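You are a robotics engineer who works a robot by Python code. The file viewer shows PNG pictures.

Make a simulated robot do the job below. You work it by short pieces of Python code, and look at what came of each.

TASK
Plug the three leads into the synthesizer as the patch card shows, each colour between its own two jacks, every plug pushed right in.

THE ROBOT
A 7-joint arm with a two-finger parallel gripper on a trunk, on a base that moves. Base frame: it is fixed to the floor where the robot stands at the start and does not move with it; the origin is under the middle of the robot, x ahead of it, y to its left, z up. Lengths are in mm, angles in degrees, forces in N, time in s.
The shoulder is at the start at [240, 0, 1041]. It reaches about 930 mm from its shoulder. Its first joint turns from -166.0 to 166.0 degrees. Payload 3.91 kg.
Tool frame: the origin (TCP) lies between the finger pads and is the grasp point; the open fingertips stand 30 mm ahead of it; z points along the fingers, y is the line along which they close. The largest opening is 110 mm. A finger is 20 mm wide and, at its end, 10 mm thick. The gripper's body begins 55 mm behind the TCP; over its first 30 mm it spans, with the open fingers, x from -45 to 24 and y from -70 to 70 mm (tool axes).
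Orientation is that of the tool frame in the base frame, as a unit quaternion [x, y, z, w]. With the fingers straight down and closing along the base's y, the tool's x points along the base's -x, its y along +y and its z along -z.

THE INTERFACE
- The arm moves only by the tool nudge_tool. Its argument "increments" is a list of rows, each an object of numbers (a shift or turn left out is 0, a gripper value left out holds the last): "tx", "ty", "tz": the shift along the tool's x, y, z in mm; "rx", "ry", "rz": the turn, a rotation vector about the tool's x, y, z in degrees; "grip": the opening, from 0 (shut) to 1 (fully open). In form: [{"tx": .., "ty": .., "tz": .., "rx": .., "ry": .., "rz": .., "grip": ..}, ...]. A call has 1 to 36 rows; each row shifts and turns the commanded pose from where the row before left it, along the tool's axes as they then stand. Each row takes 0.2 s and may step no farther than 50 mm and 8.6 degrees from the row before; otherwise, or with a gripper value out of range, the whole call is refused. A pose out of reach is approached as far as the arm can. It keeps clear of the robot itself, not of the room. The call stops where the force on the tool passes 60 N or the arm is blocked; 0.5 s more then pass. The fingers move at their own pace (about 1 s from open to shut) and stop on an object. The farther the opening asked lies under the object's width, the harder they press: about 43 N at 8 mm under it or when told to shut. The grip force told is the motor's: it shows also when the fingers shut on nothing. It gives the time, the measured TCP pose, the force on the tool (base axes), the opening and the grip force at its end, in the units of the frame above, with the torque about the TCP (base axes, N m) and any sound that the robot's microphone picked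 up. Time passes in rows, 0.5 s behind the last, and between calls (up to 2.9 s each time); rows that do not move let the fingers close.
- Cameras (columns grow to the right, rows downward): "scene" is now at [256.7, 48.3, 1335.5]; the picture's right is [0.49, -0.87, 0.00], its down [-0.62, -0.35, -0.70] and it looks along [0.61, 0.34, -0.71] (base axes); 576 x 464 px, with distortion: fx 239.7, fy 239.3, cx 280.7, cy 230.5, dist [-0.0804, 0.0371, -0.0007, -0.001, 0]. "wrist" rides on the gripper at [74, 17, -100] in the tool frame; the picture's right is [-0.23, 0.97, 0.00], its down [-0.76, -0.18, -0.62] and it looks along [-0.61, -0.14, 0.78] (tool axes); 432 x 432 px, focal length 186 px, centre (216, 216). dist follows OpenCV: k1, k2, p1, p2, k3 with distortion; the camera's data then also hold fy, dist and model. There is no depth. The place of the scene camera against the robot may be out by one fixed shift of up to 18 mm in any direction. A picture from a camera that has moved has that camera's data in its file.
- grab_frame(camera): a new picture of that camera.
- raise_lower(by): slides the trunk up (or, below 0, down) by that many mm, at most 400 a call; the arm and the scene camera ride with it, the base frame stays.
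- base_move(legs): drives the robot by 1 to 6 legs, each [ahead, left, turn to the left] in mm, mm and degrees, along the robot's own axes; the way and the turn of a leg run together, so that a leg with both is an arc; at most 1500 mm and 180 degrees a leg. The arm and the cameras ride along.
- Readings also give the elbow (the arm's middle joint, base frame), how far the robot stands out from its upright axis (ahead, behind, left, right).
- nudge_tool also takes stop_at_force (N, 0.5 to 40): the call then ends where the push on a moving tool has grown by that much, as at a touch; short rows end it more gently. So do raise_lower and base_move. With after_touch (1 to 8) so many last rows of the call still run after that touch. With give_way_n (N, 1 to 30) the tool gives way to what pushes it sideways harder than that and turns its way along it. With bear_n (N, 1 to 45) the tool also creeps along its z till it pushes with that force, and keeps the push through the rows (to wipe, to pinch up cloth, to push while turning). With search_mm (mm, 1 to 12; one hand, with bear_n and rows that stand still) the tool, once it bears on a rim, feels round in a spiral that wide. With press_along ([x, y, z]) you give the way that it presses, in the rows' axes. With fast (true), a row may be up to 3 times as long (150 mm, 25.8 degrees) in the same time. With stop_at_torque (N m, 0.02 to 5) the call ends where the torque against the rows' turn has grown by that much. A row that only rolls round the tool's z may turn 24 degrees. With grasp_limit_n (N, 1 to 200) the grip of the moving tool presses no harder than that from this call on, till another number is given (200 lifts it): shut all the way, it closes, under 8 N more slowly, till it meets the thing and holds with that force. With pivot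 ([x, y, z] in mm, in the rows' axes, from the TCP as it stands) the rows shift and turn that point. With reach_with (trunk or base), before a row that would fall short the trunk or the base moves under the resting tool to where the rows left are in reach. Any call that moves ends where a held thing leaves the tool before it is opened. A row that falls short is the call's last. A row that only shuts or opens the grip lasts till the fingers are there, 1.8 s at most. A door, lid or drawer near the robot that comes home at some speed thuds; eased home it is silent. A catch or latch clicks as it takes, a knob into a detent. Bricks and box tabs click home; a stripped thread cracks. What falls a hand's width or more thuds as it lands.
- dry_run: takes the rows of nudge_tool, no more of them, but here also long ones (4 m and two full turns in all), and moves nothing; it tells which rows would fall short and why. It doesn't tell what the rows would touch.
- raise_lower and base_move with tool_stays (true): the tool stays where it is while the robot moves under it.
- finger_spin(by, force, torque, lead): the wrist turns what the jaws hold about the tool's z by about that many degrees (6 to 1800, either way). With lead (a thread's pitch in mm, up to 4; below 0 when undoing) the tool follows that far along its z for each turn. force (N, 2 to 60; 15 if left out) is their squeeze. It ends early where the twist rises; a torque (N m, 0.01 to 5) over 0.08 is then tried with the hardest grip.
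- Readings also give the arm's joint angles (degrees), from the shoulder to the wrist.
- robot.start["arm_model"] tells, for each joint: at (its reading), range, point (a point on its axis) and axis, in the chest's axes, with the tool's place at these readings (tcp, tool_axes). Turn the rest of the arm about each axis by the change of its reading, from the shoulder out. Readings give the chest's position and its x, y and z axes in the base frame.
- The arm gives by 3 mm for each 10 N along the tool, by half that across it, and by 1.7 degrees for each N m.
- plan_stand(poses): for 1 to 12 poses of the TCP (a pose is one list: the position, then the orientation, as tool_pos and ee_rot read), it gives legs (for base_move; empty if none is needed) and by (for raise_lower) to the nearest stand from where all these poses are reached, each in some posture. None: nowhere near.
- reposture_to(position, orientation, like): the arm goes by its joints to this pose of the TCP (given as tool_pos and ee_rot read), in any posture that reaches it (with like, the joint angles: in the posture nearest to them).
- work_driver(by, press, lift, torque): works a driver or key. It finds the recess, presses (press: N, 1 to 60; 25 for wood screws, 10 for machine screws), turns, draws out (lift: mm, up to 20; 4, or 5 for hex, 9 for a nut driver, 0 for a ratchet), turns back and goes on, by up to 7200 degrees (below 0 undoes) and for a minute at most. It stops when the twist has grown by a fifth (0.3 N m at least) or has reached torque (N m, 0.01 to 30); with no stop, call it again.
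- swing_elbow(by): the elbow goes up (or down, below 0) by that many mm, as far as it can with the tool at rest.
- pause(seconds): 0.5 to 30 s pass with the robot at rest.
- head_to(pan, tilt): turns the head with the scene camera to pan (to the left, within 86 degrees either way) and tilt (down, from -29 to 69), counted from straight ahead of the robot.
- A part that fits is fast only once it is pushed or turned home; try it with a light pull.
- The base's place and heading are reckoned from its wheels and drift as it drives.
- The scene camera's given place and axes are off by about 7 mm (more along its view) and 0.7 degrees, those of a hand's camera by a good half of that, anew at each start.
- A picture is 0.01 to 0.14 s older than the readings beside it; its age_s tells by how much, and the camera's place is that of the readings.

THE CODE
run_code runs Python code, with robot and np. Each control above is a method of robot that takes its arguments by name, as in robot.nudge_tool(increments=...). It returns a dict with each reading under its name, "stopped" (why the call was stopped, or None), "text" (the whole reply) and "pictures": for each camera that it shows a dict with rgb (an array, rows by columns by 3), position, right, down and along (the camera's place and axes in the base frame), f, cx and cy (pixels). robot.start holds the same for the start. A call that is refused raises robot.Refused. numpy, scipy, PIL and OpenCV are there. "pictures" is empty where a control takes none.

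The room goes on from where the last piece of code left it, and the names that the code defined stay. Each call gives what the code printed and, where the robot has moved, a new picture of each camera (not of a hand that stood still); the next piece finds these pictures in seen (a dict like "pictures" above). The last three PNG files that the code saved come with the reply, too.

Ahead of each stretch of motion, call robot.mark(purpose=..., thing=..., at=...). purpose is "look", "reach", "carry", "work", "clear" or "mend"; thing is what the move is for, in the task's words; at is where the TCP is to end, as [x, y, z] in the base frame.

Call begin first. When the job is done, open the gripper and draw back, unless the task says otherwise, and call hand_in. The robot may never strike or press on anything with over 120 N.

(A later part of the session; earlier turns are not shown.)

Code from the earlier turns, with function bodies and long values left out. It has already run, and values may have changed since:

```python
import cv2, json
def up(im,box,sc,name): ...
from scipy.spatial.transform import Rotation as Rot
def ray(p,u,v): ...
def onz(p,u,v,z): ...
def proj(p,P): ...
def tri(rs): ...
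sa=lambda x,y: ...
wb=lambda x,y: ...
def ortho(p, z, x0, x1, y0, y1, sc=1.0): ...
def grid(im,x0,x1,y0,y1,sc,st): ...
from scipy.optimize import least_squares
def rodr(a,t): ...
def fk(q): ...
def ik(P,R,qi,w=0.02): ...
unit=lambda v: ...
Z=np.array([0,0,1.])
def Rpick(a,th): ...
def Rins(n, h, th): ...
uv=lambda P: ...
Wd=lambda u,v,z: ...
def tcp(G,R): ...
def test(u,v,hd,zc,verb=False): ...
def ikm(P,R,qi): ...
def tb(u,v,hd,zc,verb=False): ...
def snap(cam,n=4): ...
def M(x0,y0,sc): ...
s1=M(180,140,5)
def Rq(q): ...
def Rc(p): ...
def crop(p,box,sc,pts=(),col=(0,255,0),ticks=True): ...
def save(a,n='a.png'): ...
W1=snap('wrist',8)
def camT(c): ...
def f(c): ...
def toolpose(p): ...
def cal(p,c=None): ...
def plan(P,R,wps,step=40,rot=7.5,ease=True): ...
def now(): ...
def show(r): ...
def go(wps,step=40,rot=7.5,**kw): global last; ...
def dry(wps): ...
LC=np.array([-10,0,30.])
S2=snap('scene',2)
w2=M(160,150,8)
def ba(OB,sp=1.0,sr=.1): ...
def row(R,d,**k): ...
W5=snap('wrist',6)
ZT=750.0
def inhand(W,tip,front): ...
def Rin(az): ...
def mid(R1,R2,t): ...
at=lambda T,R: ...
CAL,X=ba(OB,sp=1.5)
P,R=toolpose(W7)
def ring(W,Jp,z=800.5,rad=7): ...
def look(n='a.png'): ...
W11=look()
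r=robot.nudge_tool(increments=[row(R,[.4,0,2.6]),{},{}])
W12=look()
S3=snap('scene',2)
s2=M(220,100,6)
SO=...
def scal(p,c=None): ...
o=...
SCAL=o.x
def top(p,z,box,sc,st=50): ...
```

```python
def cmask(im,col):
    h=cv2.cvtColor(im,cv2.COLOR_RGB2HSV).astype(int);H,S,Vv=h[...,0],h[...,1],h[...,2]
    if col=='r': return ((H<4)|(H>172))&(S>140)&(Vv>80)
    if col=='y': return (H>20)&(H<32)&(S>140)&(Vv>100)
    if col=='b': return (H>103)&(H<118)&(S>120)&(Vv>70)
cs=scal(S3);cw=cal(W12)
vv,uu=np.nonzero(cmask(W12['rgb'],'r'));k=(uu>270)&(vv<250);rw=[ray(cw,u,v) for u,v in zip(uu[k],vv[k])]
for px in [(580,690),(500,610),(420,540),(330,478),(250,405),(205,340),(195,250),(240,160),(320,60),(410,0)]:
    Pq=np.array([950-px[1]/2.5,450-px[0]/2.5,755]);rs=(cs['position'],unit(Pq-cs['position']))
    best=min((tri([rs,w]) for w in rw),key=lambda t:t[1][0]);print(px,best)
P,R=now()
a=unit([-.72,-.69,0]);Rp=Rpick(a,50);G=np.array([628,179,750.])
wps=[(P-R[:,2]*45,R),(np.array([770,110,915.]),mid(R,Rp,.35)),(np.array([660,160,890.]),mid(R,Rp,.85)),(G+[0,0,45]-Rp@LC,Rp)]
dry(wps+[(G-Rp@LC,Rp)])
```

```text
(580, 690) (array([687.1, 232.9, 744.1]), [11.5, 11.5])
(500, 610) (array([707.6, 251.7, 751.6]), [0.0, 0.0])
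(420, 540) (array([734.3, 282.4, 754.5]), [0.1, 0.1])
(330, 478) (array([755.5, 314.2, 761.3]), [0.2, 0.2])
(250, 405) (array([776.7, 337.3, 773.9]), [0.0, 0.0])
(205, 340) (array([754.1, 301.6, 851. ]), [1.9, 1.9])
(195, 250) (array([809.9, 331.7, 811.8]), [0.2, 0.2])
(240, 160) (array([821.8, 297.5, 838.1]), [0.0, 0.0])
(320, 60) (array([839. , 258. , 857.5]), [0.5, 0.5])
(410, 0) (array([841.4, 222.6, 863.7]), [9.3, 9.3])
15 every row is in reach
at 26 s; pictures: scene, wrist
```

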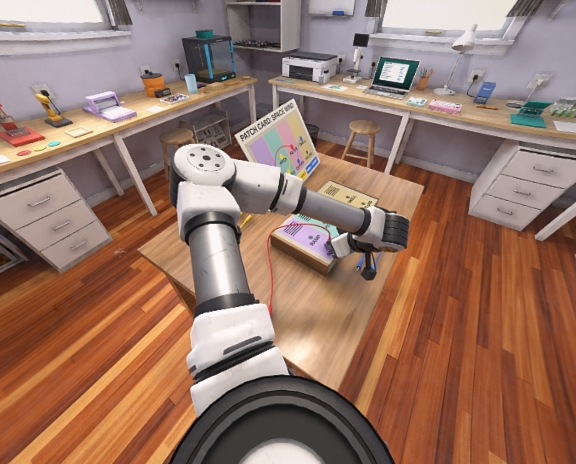

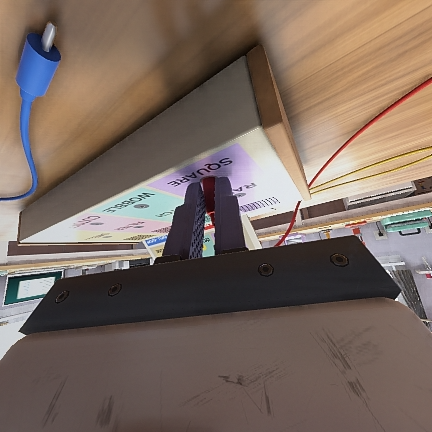

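```python
robot.mark(purpose='clear',thing='first red plug in the SQUARE jack',at=wps[0][0].tolist())
r=robot.nudge_tool(increments=[row(R,[0,-.2,-3.6]),dict(grip=28/110)]);show(r)
P,R=now()
wps=[(P-R[:,2]*45,R),(np.array([770,110,905.]),mid(R,Rp,.35)),(np.array([665,165,875.]),mid(R,Rp,.85)),(G+[0,0,30]-Rp@LC,Rp)]
robot.mark(purpose='reach',thing='second plug of the red lead',at=(G-Rp@LC).tolist())
r=go(wps)
Wa=snap('wrist',6);Sa=snap('scene',2)
save(crop(Wa,(160,150,280,270),8));save(crop(Sa,(240,180,400,330),6),'b.png')
```

```text
{'stopped': None, 'time': 26.2, 'tool_pos': [865.2, 162.4, 831.8], 'wrist_force': [0.4, 0.1, -0.7], 'wrist_torque': [0.01, 0.01, -0.03], 'grip_width': 28.3, 'gripper_force': 0.0, 'joint angles': [-25.1, 104.3, 107.3, 121.3, 118.3, 93.1, 49.6], 'elbow': [587.1, 265.8, 1120.1], "joints allow a turn about the tool's z of": [130.0, -240.0], 'robot x, y, heading': [249.2, -212.1, 43.2], 'chest position': [354.2, -115.1, 1041.5]}
{'stopped': None, 'time': 29.5, 'tool_pos': [638.9, 187.5, 805.9], 'wrist_force': [0.1, 0.3, 0.2], 'wrist_torque': [-0.02, -0.01, -0.01], 'grip_width': 28.3, 'gripper_force': 0.1, 'joint angles': [-53.8, 96.1, 110.4, 107.0, 51.4, 101.6, 130.8], 'elbow': [413.4, 314.7, 1066.8], "joints allow a turn about the tool's z of": [50.0, -330.0], 'robot x, y, heading': [249.2, -212.1, 43.2], 'chest position': [353.0, -115.9, 1039.5]}
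err [-1.4 -3.3 -1.2] [-0.   0.1  0.2]
at 29 s; pictures: scene, wrist, a.png, b.png
```

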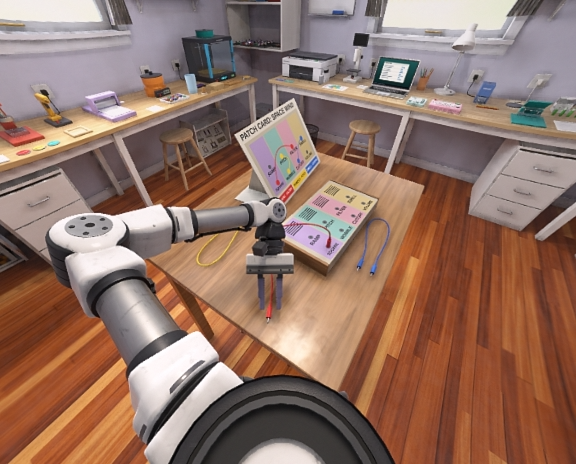

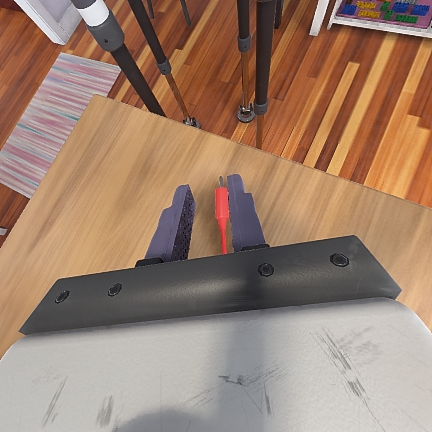

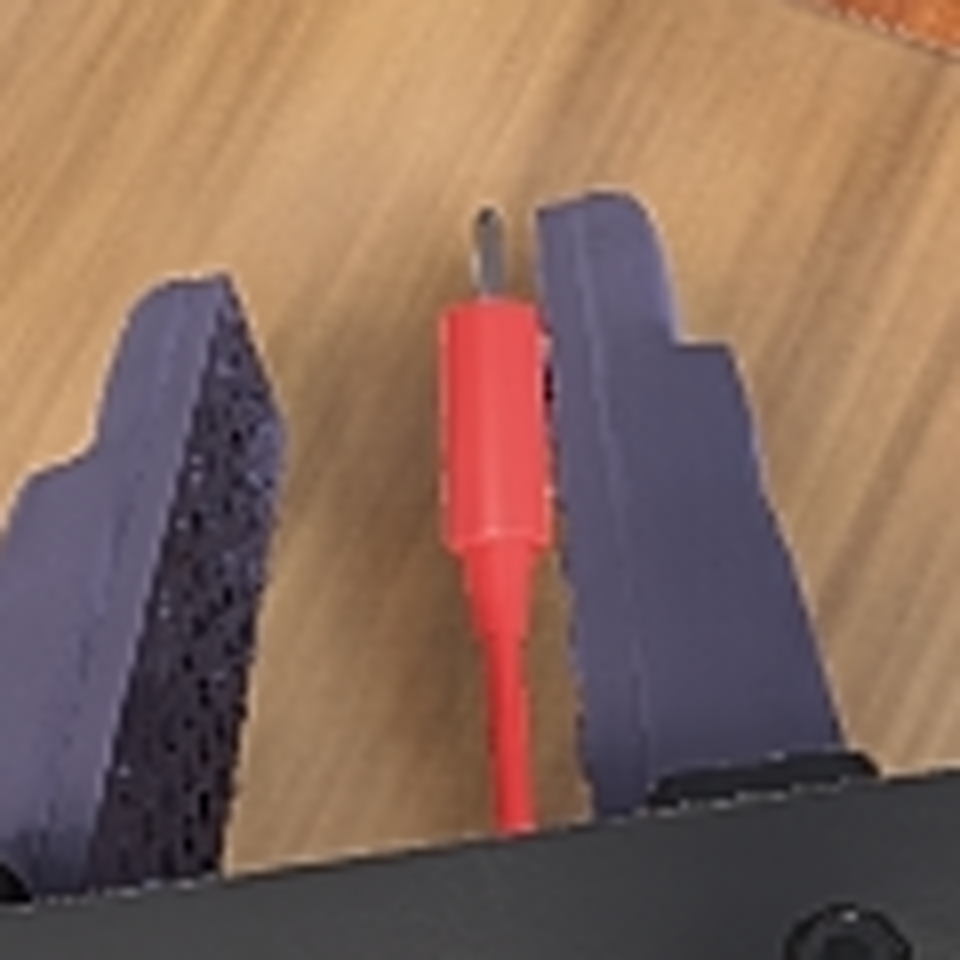

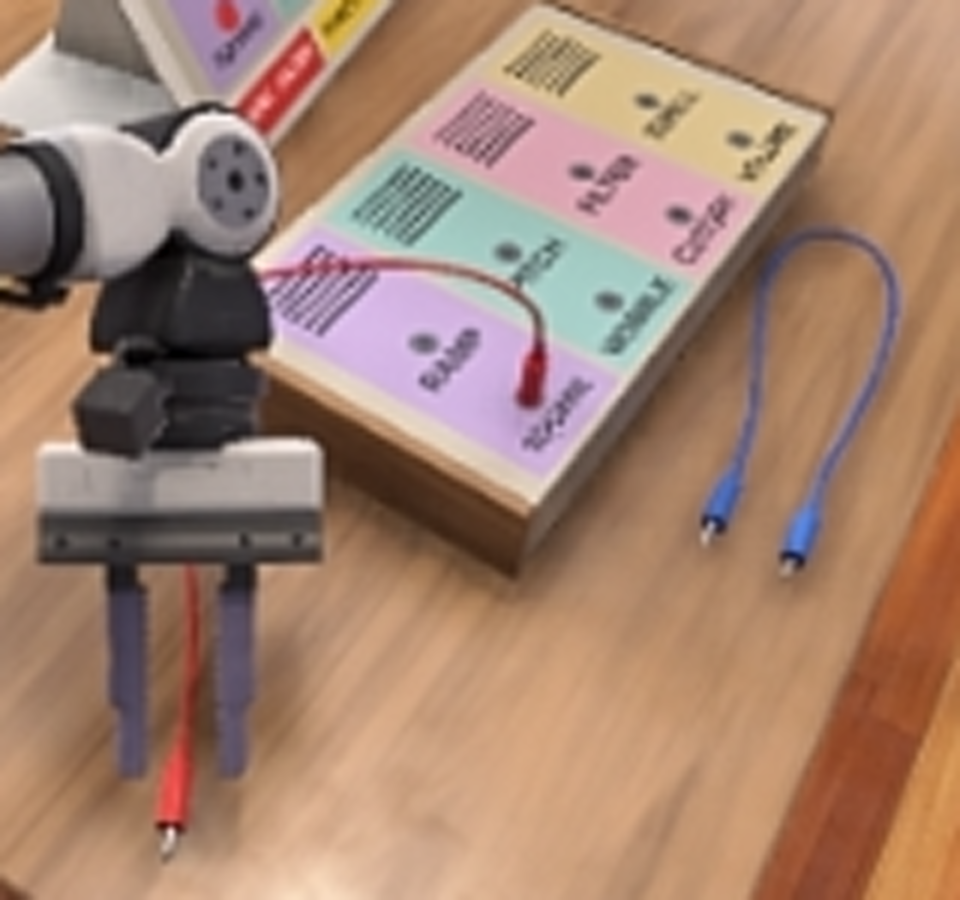

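```python
def plugpose(W,tip,front,rear):
    c=cal(W);t,f,b=[onz(c,*u,ZT+5.7) for u in(tip,front,rear)];a=unit(t-b)
    print('front',f,'az',np.degrees(np.arctan2(a[1],a[0])).round(1),'len',np.linalg.norm(f-b).round(1),np.linalg.norm(t-f).round(1));return f,a
def pick(f,a,back=19,th=50):
    Rp=Rpick(a,th);G=f-back*a;G[2]=ZT+4
    P,R=now();Pt=G-Rp@LC
    rows=plan(P,R,[(Pt+[0,0,10],Rp),(Pt,Rp)],step=5,rot=3)+[row(Rp,[0,0,-1.2])]*9
    r=robot.nudge_tool(increments=rows,stop_at_force=3);show(r)
    P,R=now();print('corner',P+R@LC,'aim',G)
    return r
f,a=plugpose(Wa,w2(485,205),w2(490,307),w2(496,543))
r=pick(f,a)
Wb=snap('wrist',4);save(crop(Wb,(160,150,280,270),8))
```

```text
front [609.1 166.9 755.7] az -142.9 len 28.5 13.0
{'stopped': "stopped in row 12: the force on the tool changed by as much as was asked; the commanded pose now lies on the row's line, as far along as the tool got", 'time': 32.3, 'tool_pos': [637.7, 190.3, 776.5], 'wrist_force': [-0.3, -1.1, -0.2], 'wrist_torque': [-0.01, -0.01, 0.0], 'grip_width': 28.3, 'gripper_force': 0.1, 'joint angles': [-49.8, 96.7, 115.6, 105.5, 54.5, 99.8, 137.4], 'elbow': [436.8, 310.4, 1068.5], "joints allow a turn about the tool's z of": [40.0, -330.0], 'robot x, y, heading': [249.2, -212.1, 43.2], 'chest position': [352.6, -116.1, 1040.9], 'stopped in row 12': "the force on the tool changed by as much as was asked; the commanded pose now lies on the row's line, as far along as the tool got"}
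corner [625.  181.4 750.7] aim [624.2 178.4 754. ]
at 32 s; pictures: scene, wrist, a.png
```

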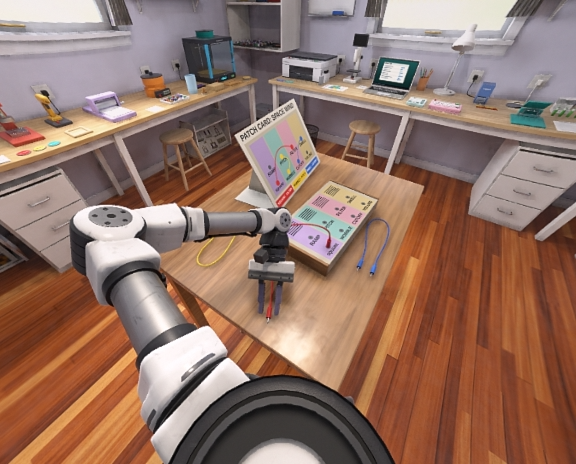

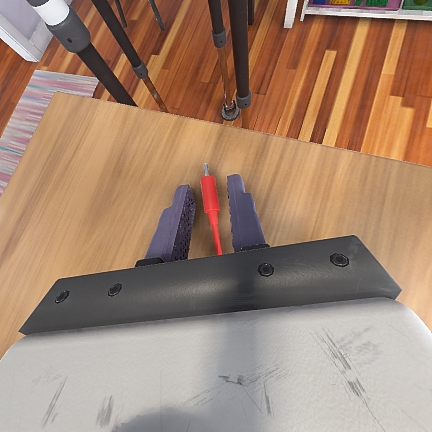

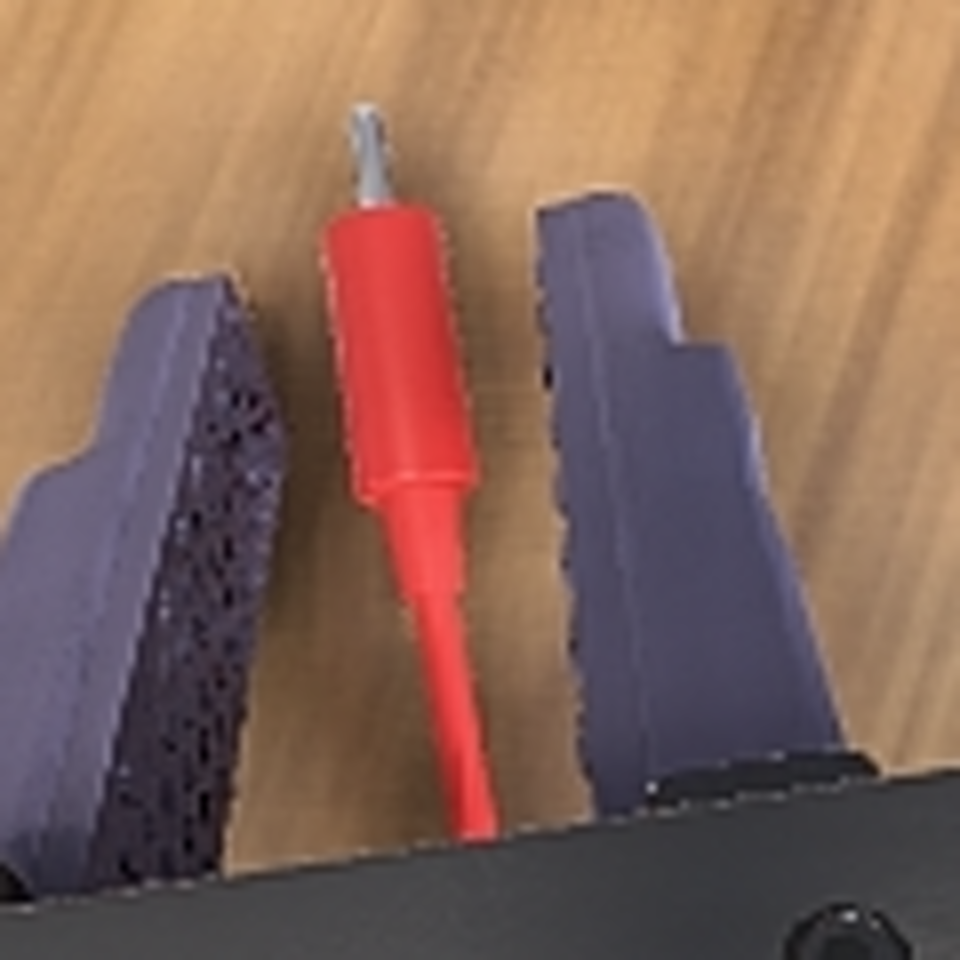

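```python
r=robot.nudge_tool(increments=[dict(grip=0)]);show(r)
Wg=snap('wrist',6);save(np.hstack([crop(Wg,(185,155,230,225),12),crop(W5,(185,155,230,225),12)]))
print(cal(W11)['position'])
```

```text
{'stopped': None, 'time': 33.1, 'tool_pos': [637.7, 190.3, 776.5], 'wrist_force': [0.9, -0.5, 1.2], 'mean force': [-0.16, -0.15, 0.05], 'wrist_torque': [0.03, 0.0, 0.01], 'grip_width': 10.7, 'gripper_force': 43.3, 'joint angles': [-49.8, 96.7, 115.6, 105.5, 54.5, 99.8, 137.4], 'elbow': [436.8, 310.4, 1068.5], "joints allow a turn about the tool's z of": [40.0, -330.0], 'robot x, y, heading': [249.2, -212.1, 43.2], 'chest position': [352.6, -116.1, 1040.9]}
[811.9  53.  857.6]
at 33 s; pictures: scene, wrist, a.png
```

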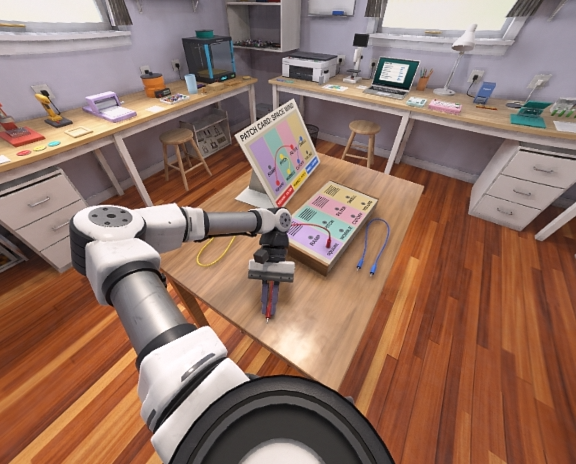

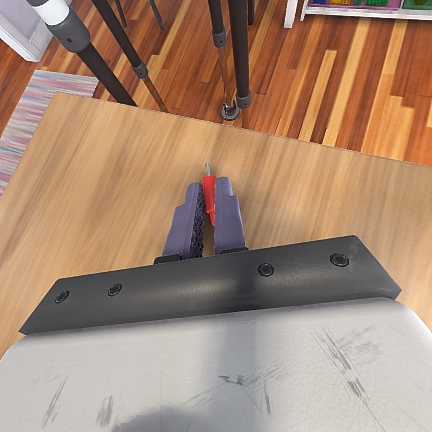

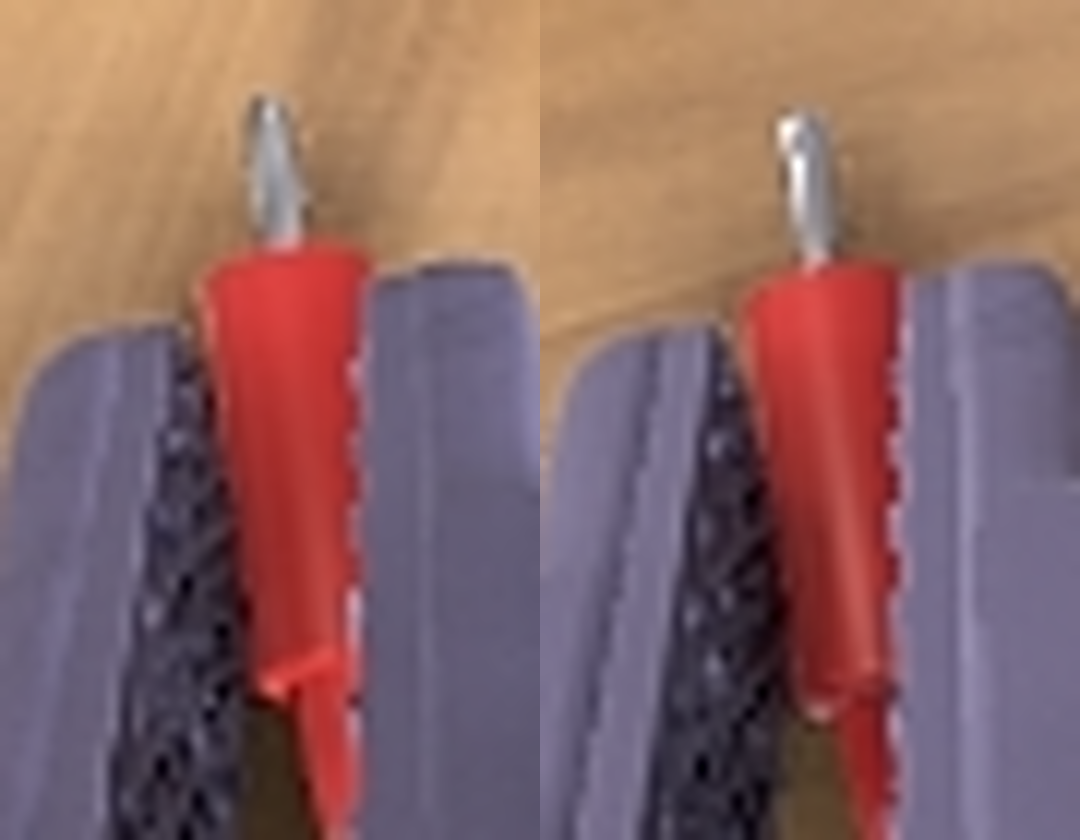

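```python
g12=M(185,155,12)
def inhand2(W,tip):
    P,R=toolpose(W);n=R.T@Z;n[1]=0;n=unit(n);ax=np.array([-n[2],0,n[0]])
    o,d=ray(camT(CAL),*tip);t=o+d*((LC+5.4*n-o)@n)/(d@n);print('tip',t,ax.round(3).tolist());return t,ax
TIP,AXT=inhand2(Wg,g12(264,92))
J={'SQ':np.array([868.6,180.6,800.5])}
e1=unit([82,8.7,0]);e2=np.cross(Z,e1)
for n,(i,j) in dict(RA=(0,1),WO=(1,0),PI=(1,1),CU=(2,0),FI=(2,1),VO=(3,0),SW=(3,1)).items(): J[n]=J['SQ']+82.5*i*e1+60*j*e2
print(J)
Ri=Rin(-122);P,R=now()
wps=[(P+[5,5,50],R),at([740,250,880],mid(R,Ri,.45)),at([880,310,900],mid(R,Ri,.75)),at([1010,300,865],mid(R,Ri,.95)),at(J['FI']+[0,0,12],Ri)]
rows=plan(P,R,wps,35,6.5);d=robot.dry_run(increments=rows)['text'];print(len(rows),d)
if d.startswith('every'):
    robot.mark(purpose='carry',thing='second red plug to the FILTER jack',at=wps[-1][0].tolist())
    r=go(wps,step=35,rot=6.5)
    Wh=look();print({n:ring(Wh,J[n]) for n in('FI','CU','SW','PI')})
    Sa=snap('scene',2);save(crop(Sa,(240,160,400,310),6),'b.png')
```

```text
tip [14.9  0.2 51.3] [0.642, 0.0, 0.766]
{'SQ': array([868.6, 180.6, 800.5]), 'RA': array([862.3, 240.3, 800.5]), 'WO': array([950.6, 189.3, 800.5]), 'PI': array([944.3, 249. , 800.5]), 'CU': array([1032.7,  198. ,  800.5]), 'FI': array([1026.3,  257.7,  800.5]), 'VO': array([1114.7,  206.7,  800.5]), 'SW': array([1108.4,  266.4,  800.5])}
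18 every row is in reach
{'stopped': None, 'time': 37.2, 'tool_pos': [1015.0, 236.9, 862.1], 'wrist_force': [0.5, -0.2, 1.0], 'wrist_torque': [0.03, -0.03, 0.01], 'grip_width': 10.7, 'gripper_force': 43.4, 'joint angles': [-19.4, 102.4, 105.7, 92.8, 119.4, 74.2, 83.7], 'elbow': [619.0, 251.2, 1109.0], "joints allow a turn about the tool's z of": [90.0, -290.0], 'robot x, y, heading': [249.2, -212.1, 43.2], 'chest position': [352.5, -116.1, 1041.3]}
err [ 1.6 -2.1  0.7] [-0.2  0.  -0.3]
tip [1028.   255.5  813.2] axis [ -0.   -0.2 -57.3]
{'FI': (array([1030.3,  258.1,  800.5]), 0.9), 'CU': (array([1036.3,  199. ,  800.5]), 0.9), 'SW': (array([1112.2,  264.8,  800.5]), 0.34), 'PI': (array([947.9, 250. , 800.5]), 0.89)}
at 38 s; pictures: scene, wrist, a.png, b.png
```

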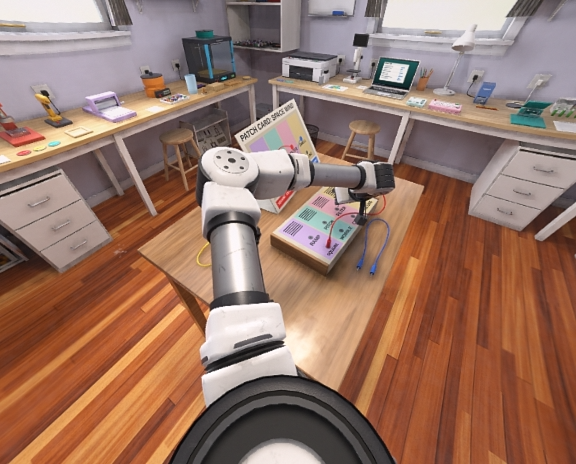

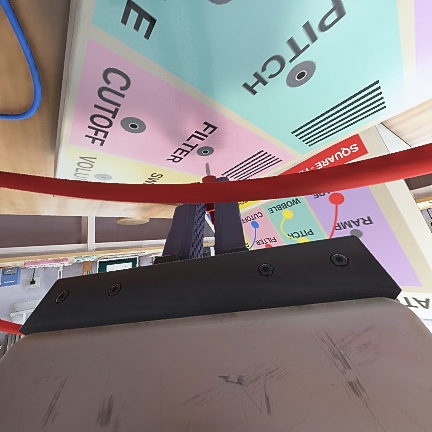

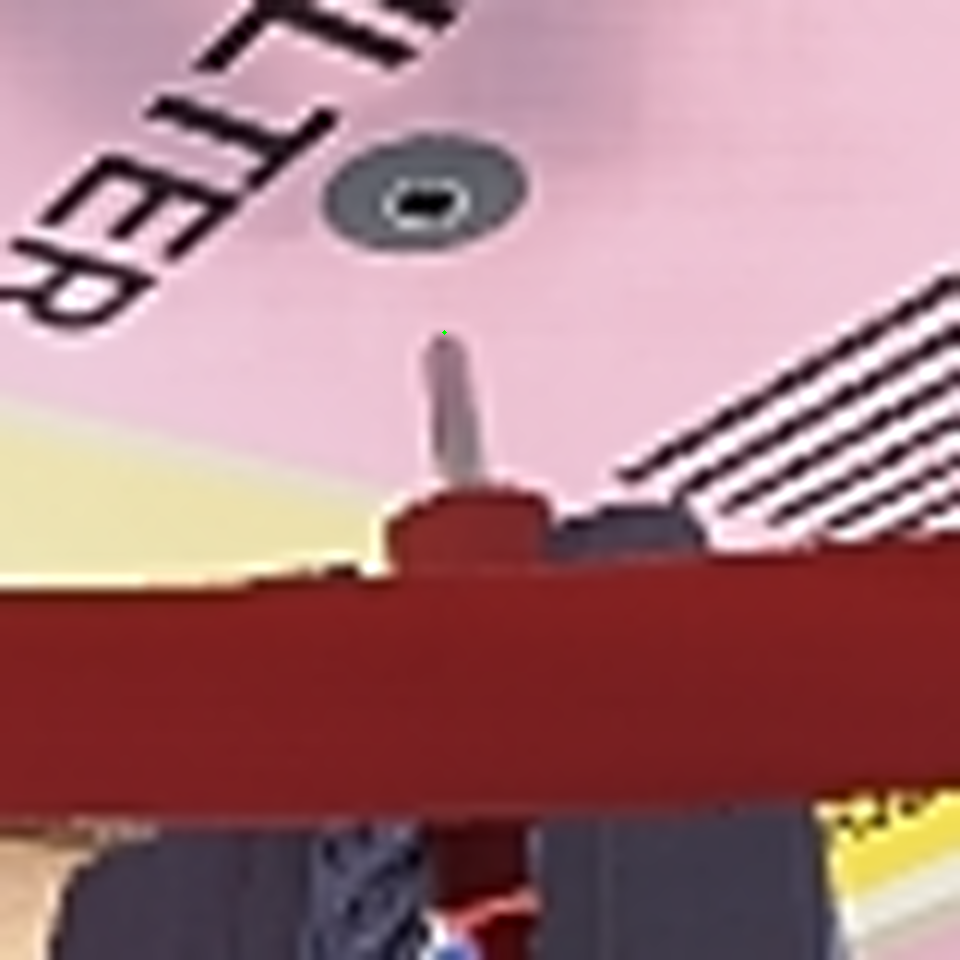

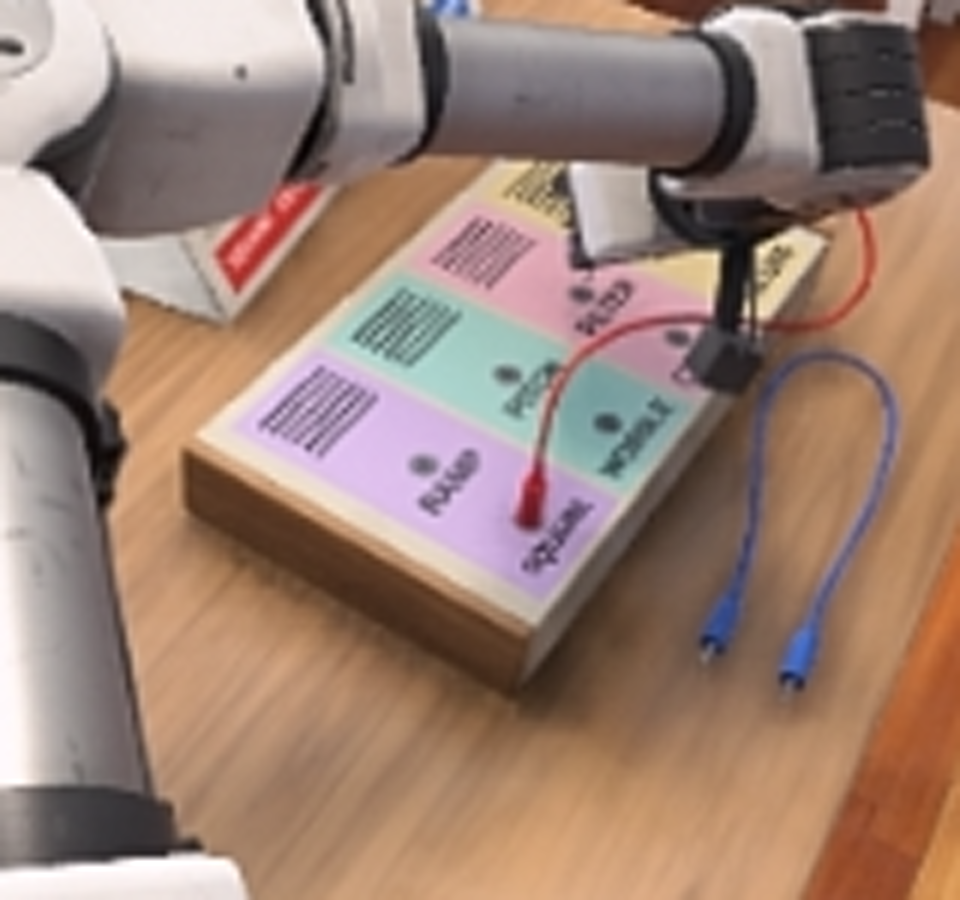

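```python
def offs(W,n,bias=.7):
    P,R=toolpose(W);T=P+R@TIP;j,c=ring(W,J[n]);d=unit([R[0,2],R[1,2],0]);o=j+bias*d-T
    print('ring',j,c,'offset',o,'depth',(o@d).round(1),'side',(o@R[:,1]).round(1));return o,R
def near(W,n,h=3):
    o,R=offs(W,n);o[2]+=h
    r=robot.nudge_tool(increments=[row(R,o*[.7,.7,.5]),row(R,o*[.3,.3,.5])]);show(r)
    W=look();offs(W,n);return W
P,R=now()
robot.mark(purpose='work',thing='push the red plug into the FILTER jack',at=(P+[2.7,3.2,-27]).tolist())
Wn=near(Wh,'FI');print({n:ring(Wn,J[n]) for n in('FI','CU','PI')})
```

```text
ring [1030.3  258.1  800.5] 0.9 offset [  2.7   3.2 -12.7] depth 4.2 side -0.6
{'stopped': None, 'time': 38.6, 'tool_pos': [1017.3, 241.2, 851.7], 'wrist_force': [-0.4, 0.3, -0.1], 'wrist_torque': [0.01, 0.02, 0.01], 'grip_width': 10.7, 'gripper_force': 43.6, 'joint angles': [-19.2, 101.6, 106.4, 92.0, 120.0, 73.5, 83.7], 'elbow': [619.3, 249.2, 1105.2], "joints allow a turn about the tool's z of": [90.0, -290.0], 'robot x, y, heading': [249.2, -212.1, 43.2], 'chest position': [352.6, -116.1, 1041.3]}
tip [1028.   256.8  804.5] axis [ -0.   -0.3 -57.3]
ring [1028.1  257.1  800.5] 0.9 offset [ 0.5  0.8 -4. ] depth 1.0 side 0.0
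{'FI': (array([1028.1,  257.1,  800.5]), 0.9), 'CU': (array([1034.1,  198.2,  800.5]), 0.88), 'PI': (array([945.9, 248.8, 800.5]), 0.89)}
at 39 s; pictures: scene, wrist, a.png
```

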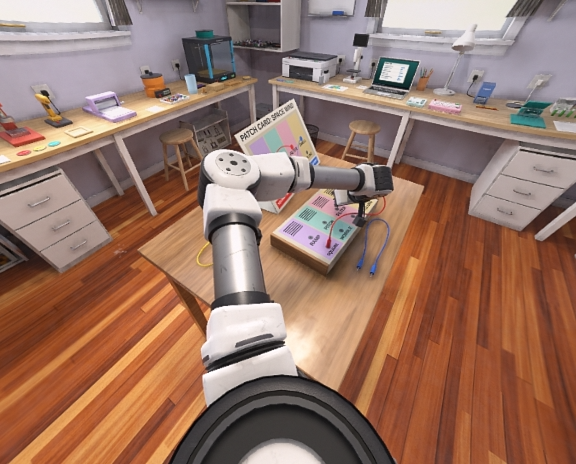

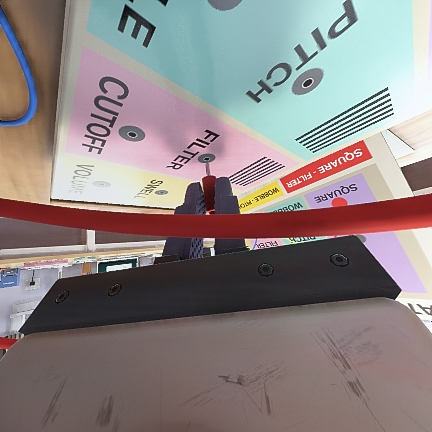

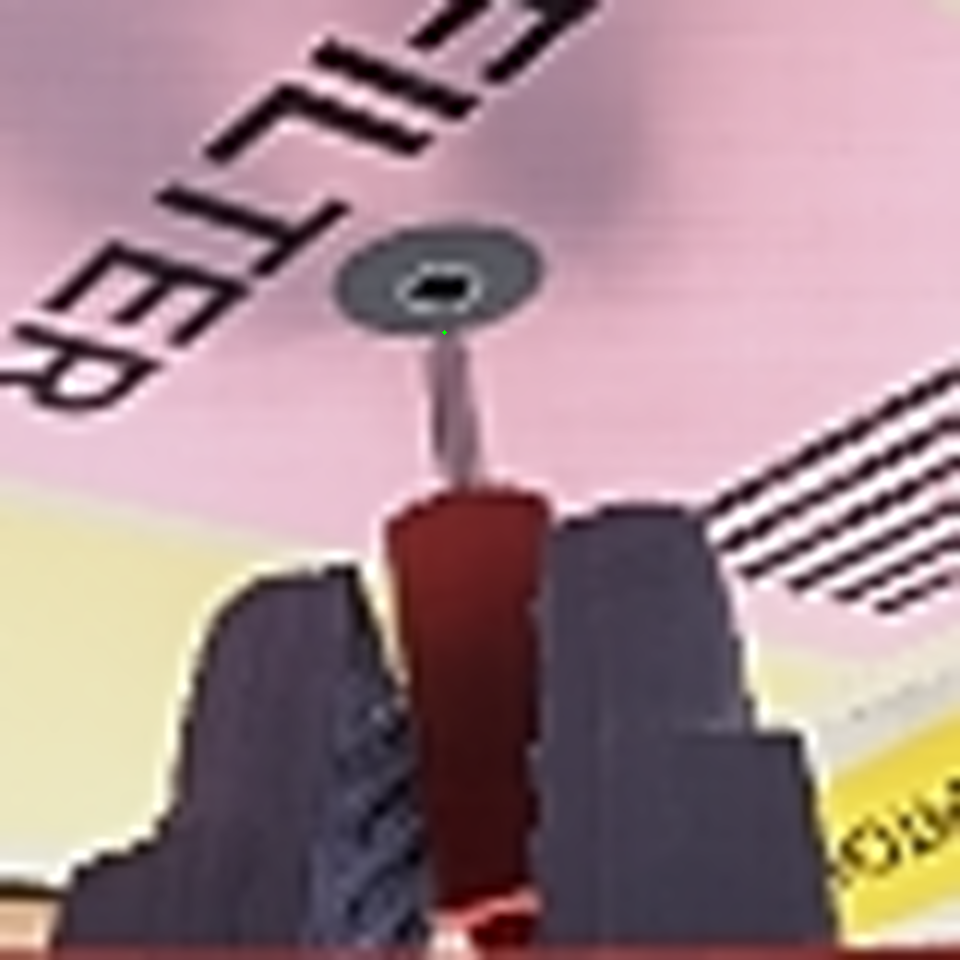

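```python
def feed(W,n,extra=(0,0,0)):
    o,R=offs(W,n);o=o+extra;k=int(np.ceil((-o[2]+15)/1.6))
    r=robot.nudge_tool(increments=[row(R,[o[0],o[1],-.6])]+[row(R,[0,0,-1.6])]*k,stop_at_force=7);show(r)
    P,R=now();T=P+R@TIP;print('tip',T);return T
def press(d=10):
    P,R=now();h=unit([R[0,2],R[1,2],0])
    r=robot.nudge_tool(increments=[row(R,(.1*h-Z)*d/6)]*6+[{},{}],stop_at_force=22);show(r);return r
T=feed(Wn,'FI')
if T[2]<794: r=press()
Wq=look()
```

```text
ring [1028.1  257.1  800.5] 0.9 offset [ 0.5  0.8 -4. ] depth 1.0 side 0.0
{'stopped': "stopped in row 12: the force on the tool changed by as much as was asked; the commanded pose now lies on the row's line, as far along as the tool got", 'time': 41.5, 'tool_pos': [1017.9, 240.4, 839.0], 'wrist_force': [0.4, -0.1, 0.1], 'wrist_torque': [0.01, -0.04, -0.04], 'grip_width': 10.7, 'gripper_force': 43.0, 'joint angles': [-18.9, 100.7, 107.4, 91.7, 121.1, 72.7, 83.0], 'elbow': [621.3, 251.3, 1096.5], "joints allow a turn about the tool's z of": [100.0, -290.0], 'robot x, y, heading': [249.2, -212.1, 43.2], 'chest position': [352.6, -116.1, 1041.2], 'stopped in row 12': "the force on the tool changed by as much as was asked; the commanded pose now lies on the row's line, as far along as the tool got"}
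tip [1029.1  258.1  791.1]
{'stopped': None, 'time': 43.2, 'tool_pos': [1018.3, 240.9, 834.5], 'wrist_force': [-3.8, -2.3, 12.0], 'mean force': [-4.38, -3.13, 10.75], 'wrist_torque': [0.13, -0.03, 0.07], 'grip_width': 10.7, 'gripper_force': 43.4, 'joint angles': [-18.5, 100.1, 108.0, 91.4, 121.9, 72.6, 82.4], 'elbow': [622.0, 252.2, 1095.0], "joints allow a turn about the tool's z of": [100.0, -280.0], 'robot x, y, heading': [249.1, -212.2, 43.2], 'chest position': [352.1, -117.4, 1041.4], 'heard': 'snap'}
tip [1028.8  258.2  786.1] axis [  0.1   0.1 -57.3]
at 43 s; pictures: scene, wrist, a.png
```

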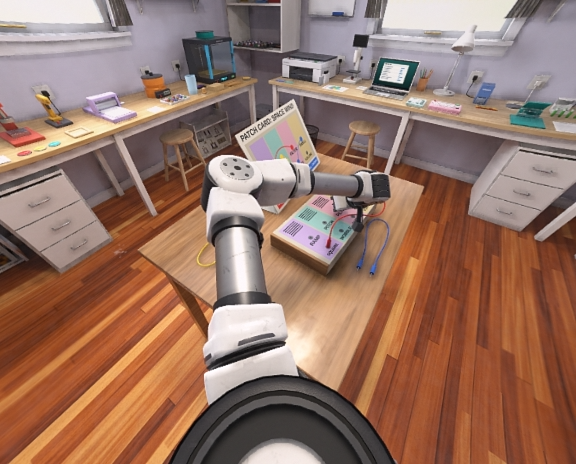

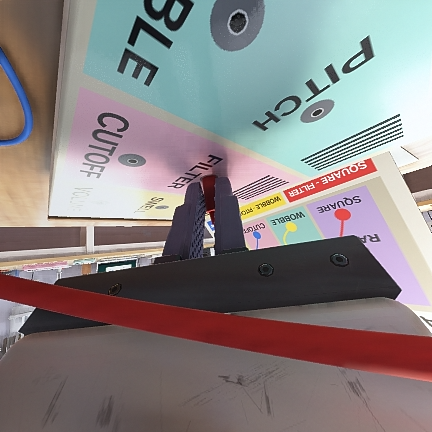

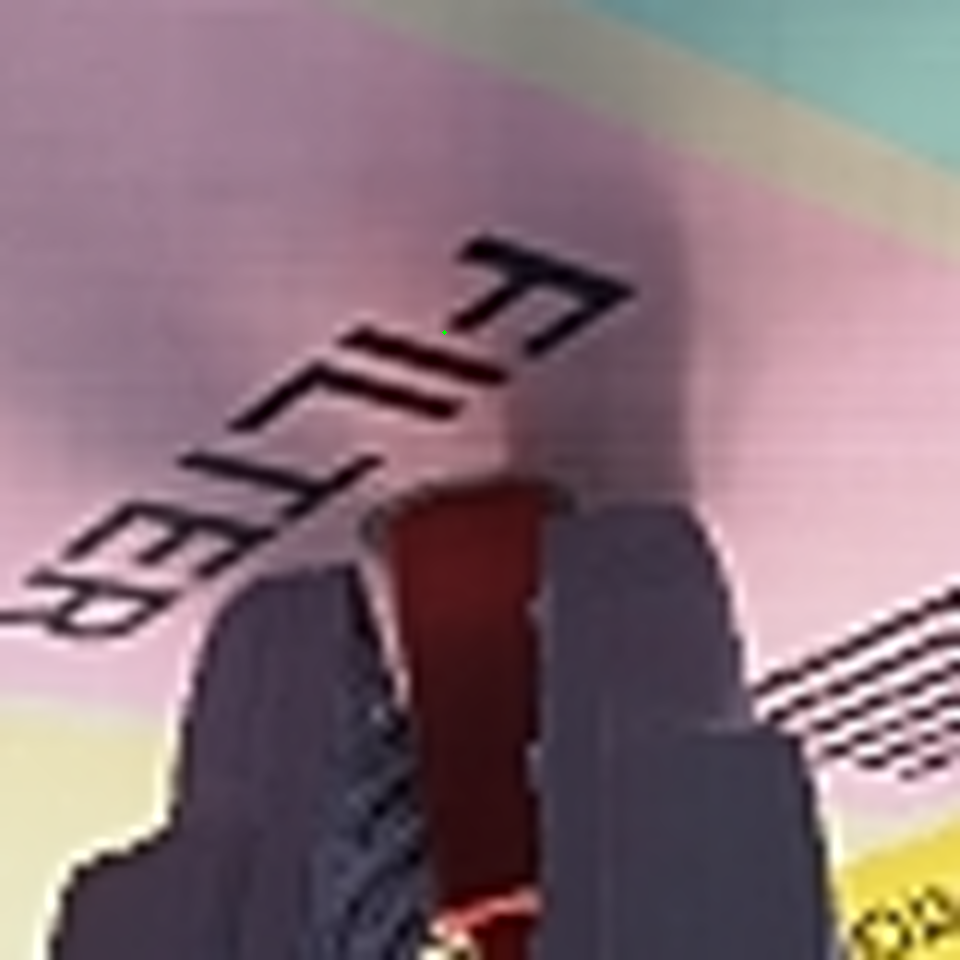

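```python
def tug(r,want=-3):
    P,R=now();F=np.array(r['mean force']);d=np.array([F[0]*.3,F[1]*.3,(F[2]-want)/2.0])
    h=unit([R[0,2],R[1,2],0]);d=d-.08*d[2]*h
    r=robot.nudge_tool(increments=[row(R,d/3)]*3+[{},{}]);show(r);return r
r=tug(r);Wq=look()
save(top(scal(Sa),755,(550,1000,250,700),2.2),'b.png')
save(top(cal(W1),755.7,(750,900,430,580),6),'c.png')
```

```text
{'stopped': None, 'time': 44.3, 'tool_pos': [1018.4, 241.2, 834.7], 'wrist_force': [-0.2, -0.8, -2.5], 'mean force': [0.45, -0.18, -1.88], 'wrist_torque': [-0.02, 0.05, -0.02], 'grip_width': 10.7, 'gripper_force': 42.7, 'joint angles': [-18.8, 100.4, 107.8, 91.6, 121.4, 72.5, 82.8], 'elbow': [624.6, 250.7, 1095.0], "joints allow a turn about the tool's z of": [100.0, -290.0], 'robot x, y, heading': [249.2, -212.1, 43.2], 'chest position': [353.1, -116.3, 1041.4]}
tip [1027.4  258.6  785.7] axis [ -0.1  -0.3 -57.3]
at 44 s; pictures: scene, wrist, a.png, b.png, c.png
```

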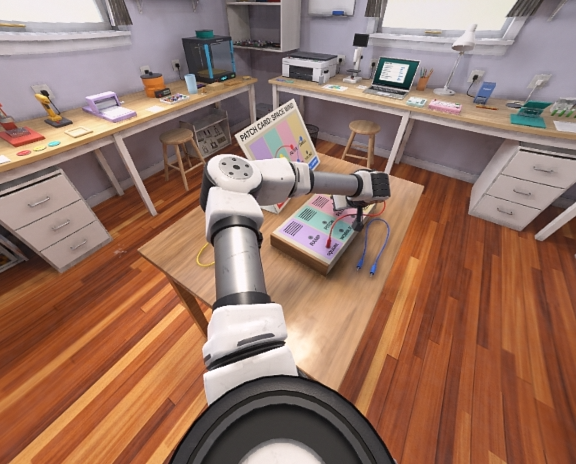

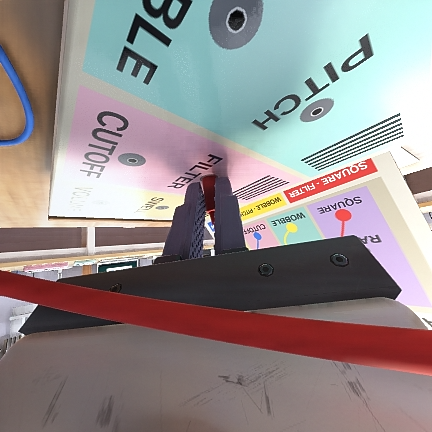

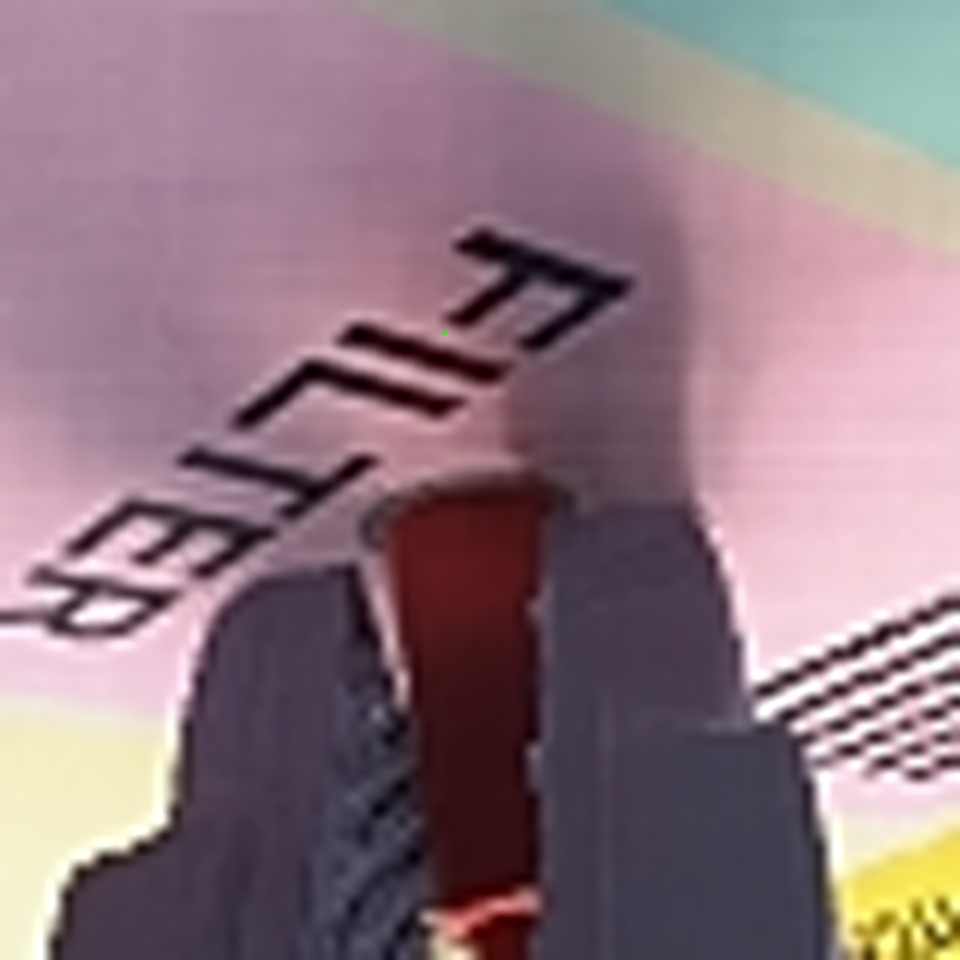

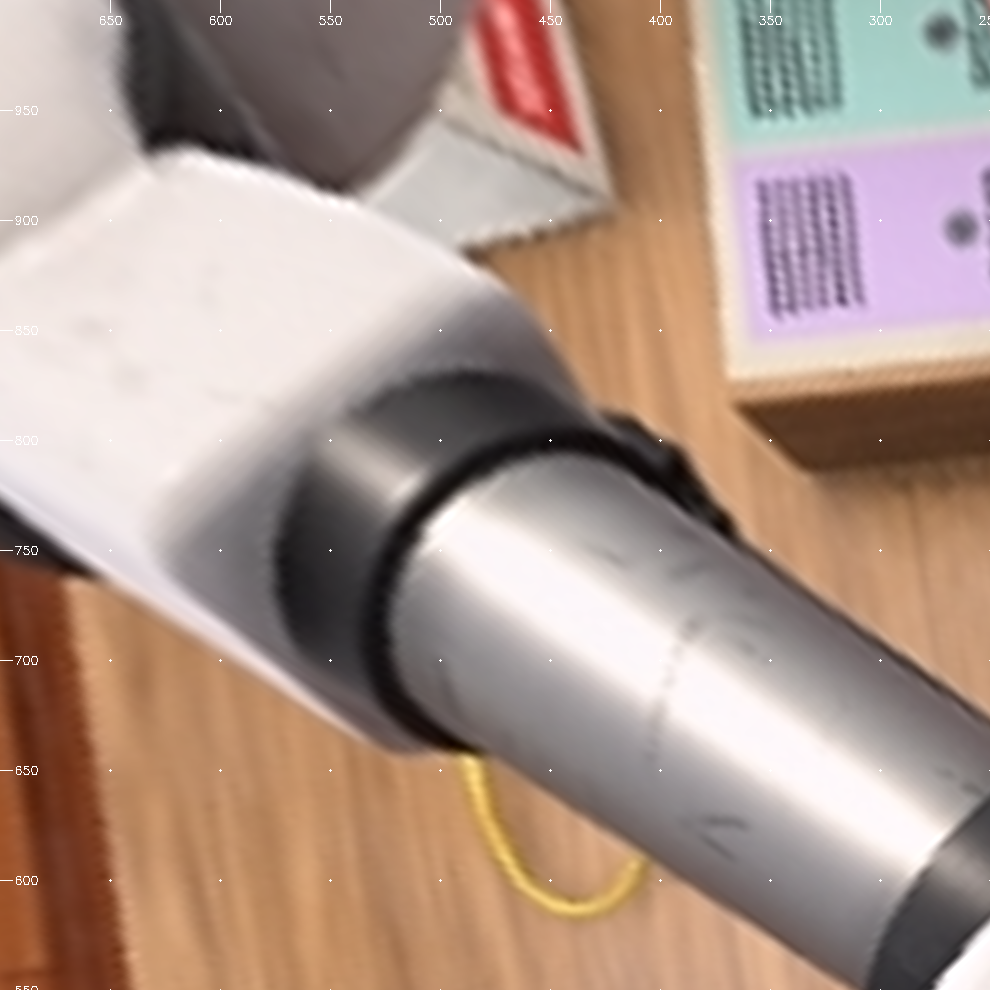

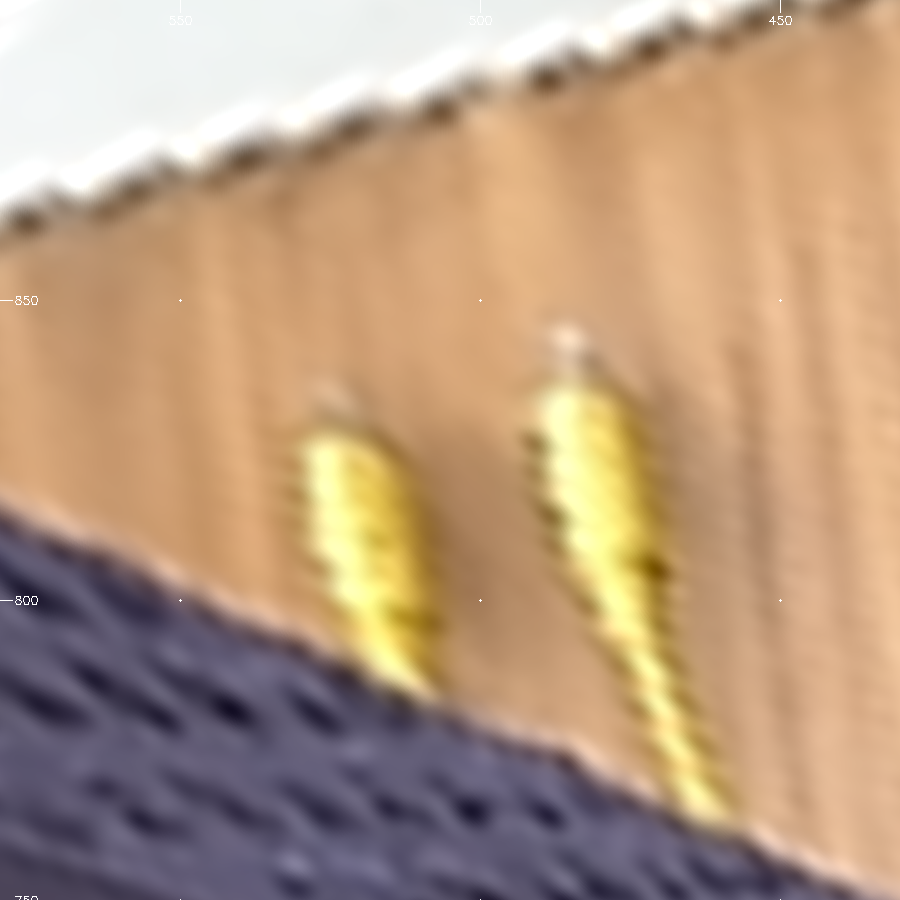

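```python
P,R=now()
robot.mark(purpose='clear',thing='second red plug in the FILTER jack',at=(P-R[:,2]*135).tolist())
r=robot.nudge_tool(increments=[row(R,[0,0,-1.3]),dict(grip=28/110)]+[dict(tz=-d) for d in(15,25,30,35,30)]);show(r)
Wa=snap('wrist',6);Sa=snap('scene',2)
save(crop(Wa,(40,0,400,300),3));save(crop(Sa,(240,140,400,290),6),'b.png')
```

```text
{'stopped': None, 'time': 46.7, 'tool_pos': [971.2, 165.5, 938.2], 'wrist_force': [0.6, 0.3, 0.7], 'wrist_torque': [0.0, 0.03, -0.01], 'grip_width': 28.5, 'gripper_force': 0.0, 'joint angles': [-21.9, 109.0, 96.6, 106.3, 113.1, 85.3, 78.4], 'elbow': [602.1, 247.9, 1154.1], "joints allow a turn about the tool's z of": [100.0, -270.0], 'robot x, y, heading': [249.2, -212.1, 43.2], 'chest position': [354.4, -115.6, 1042.5]}
at 47 s; pictures: scene, wrist, a.png, b.png
```

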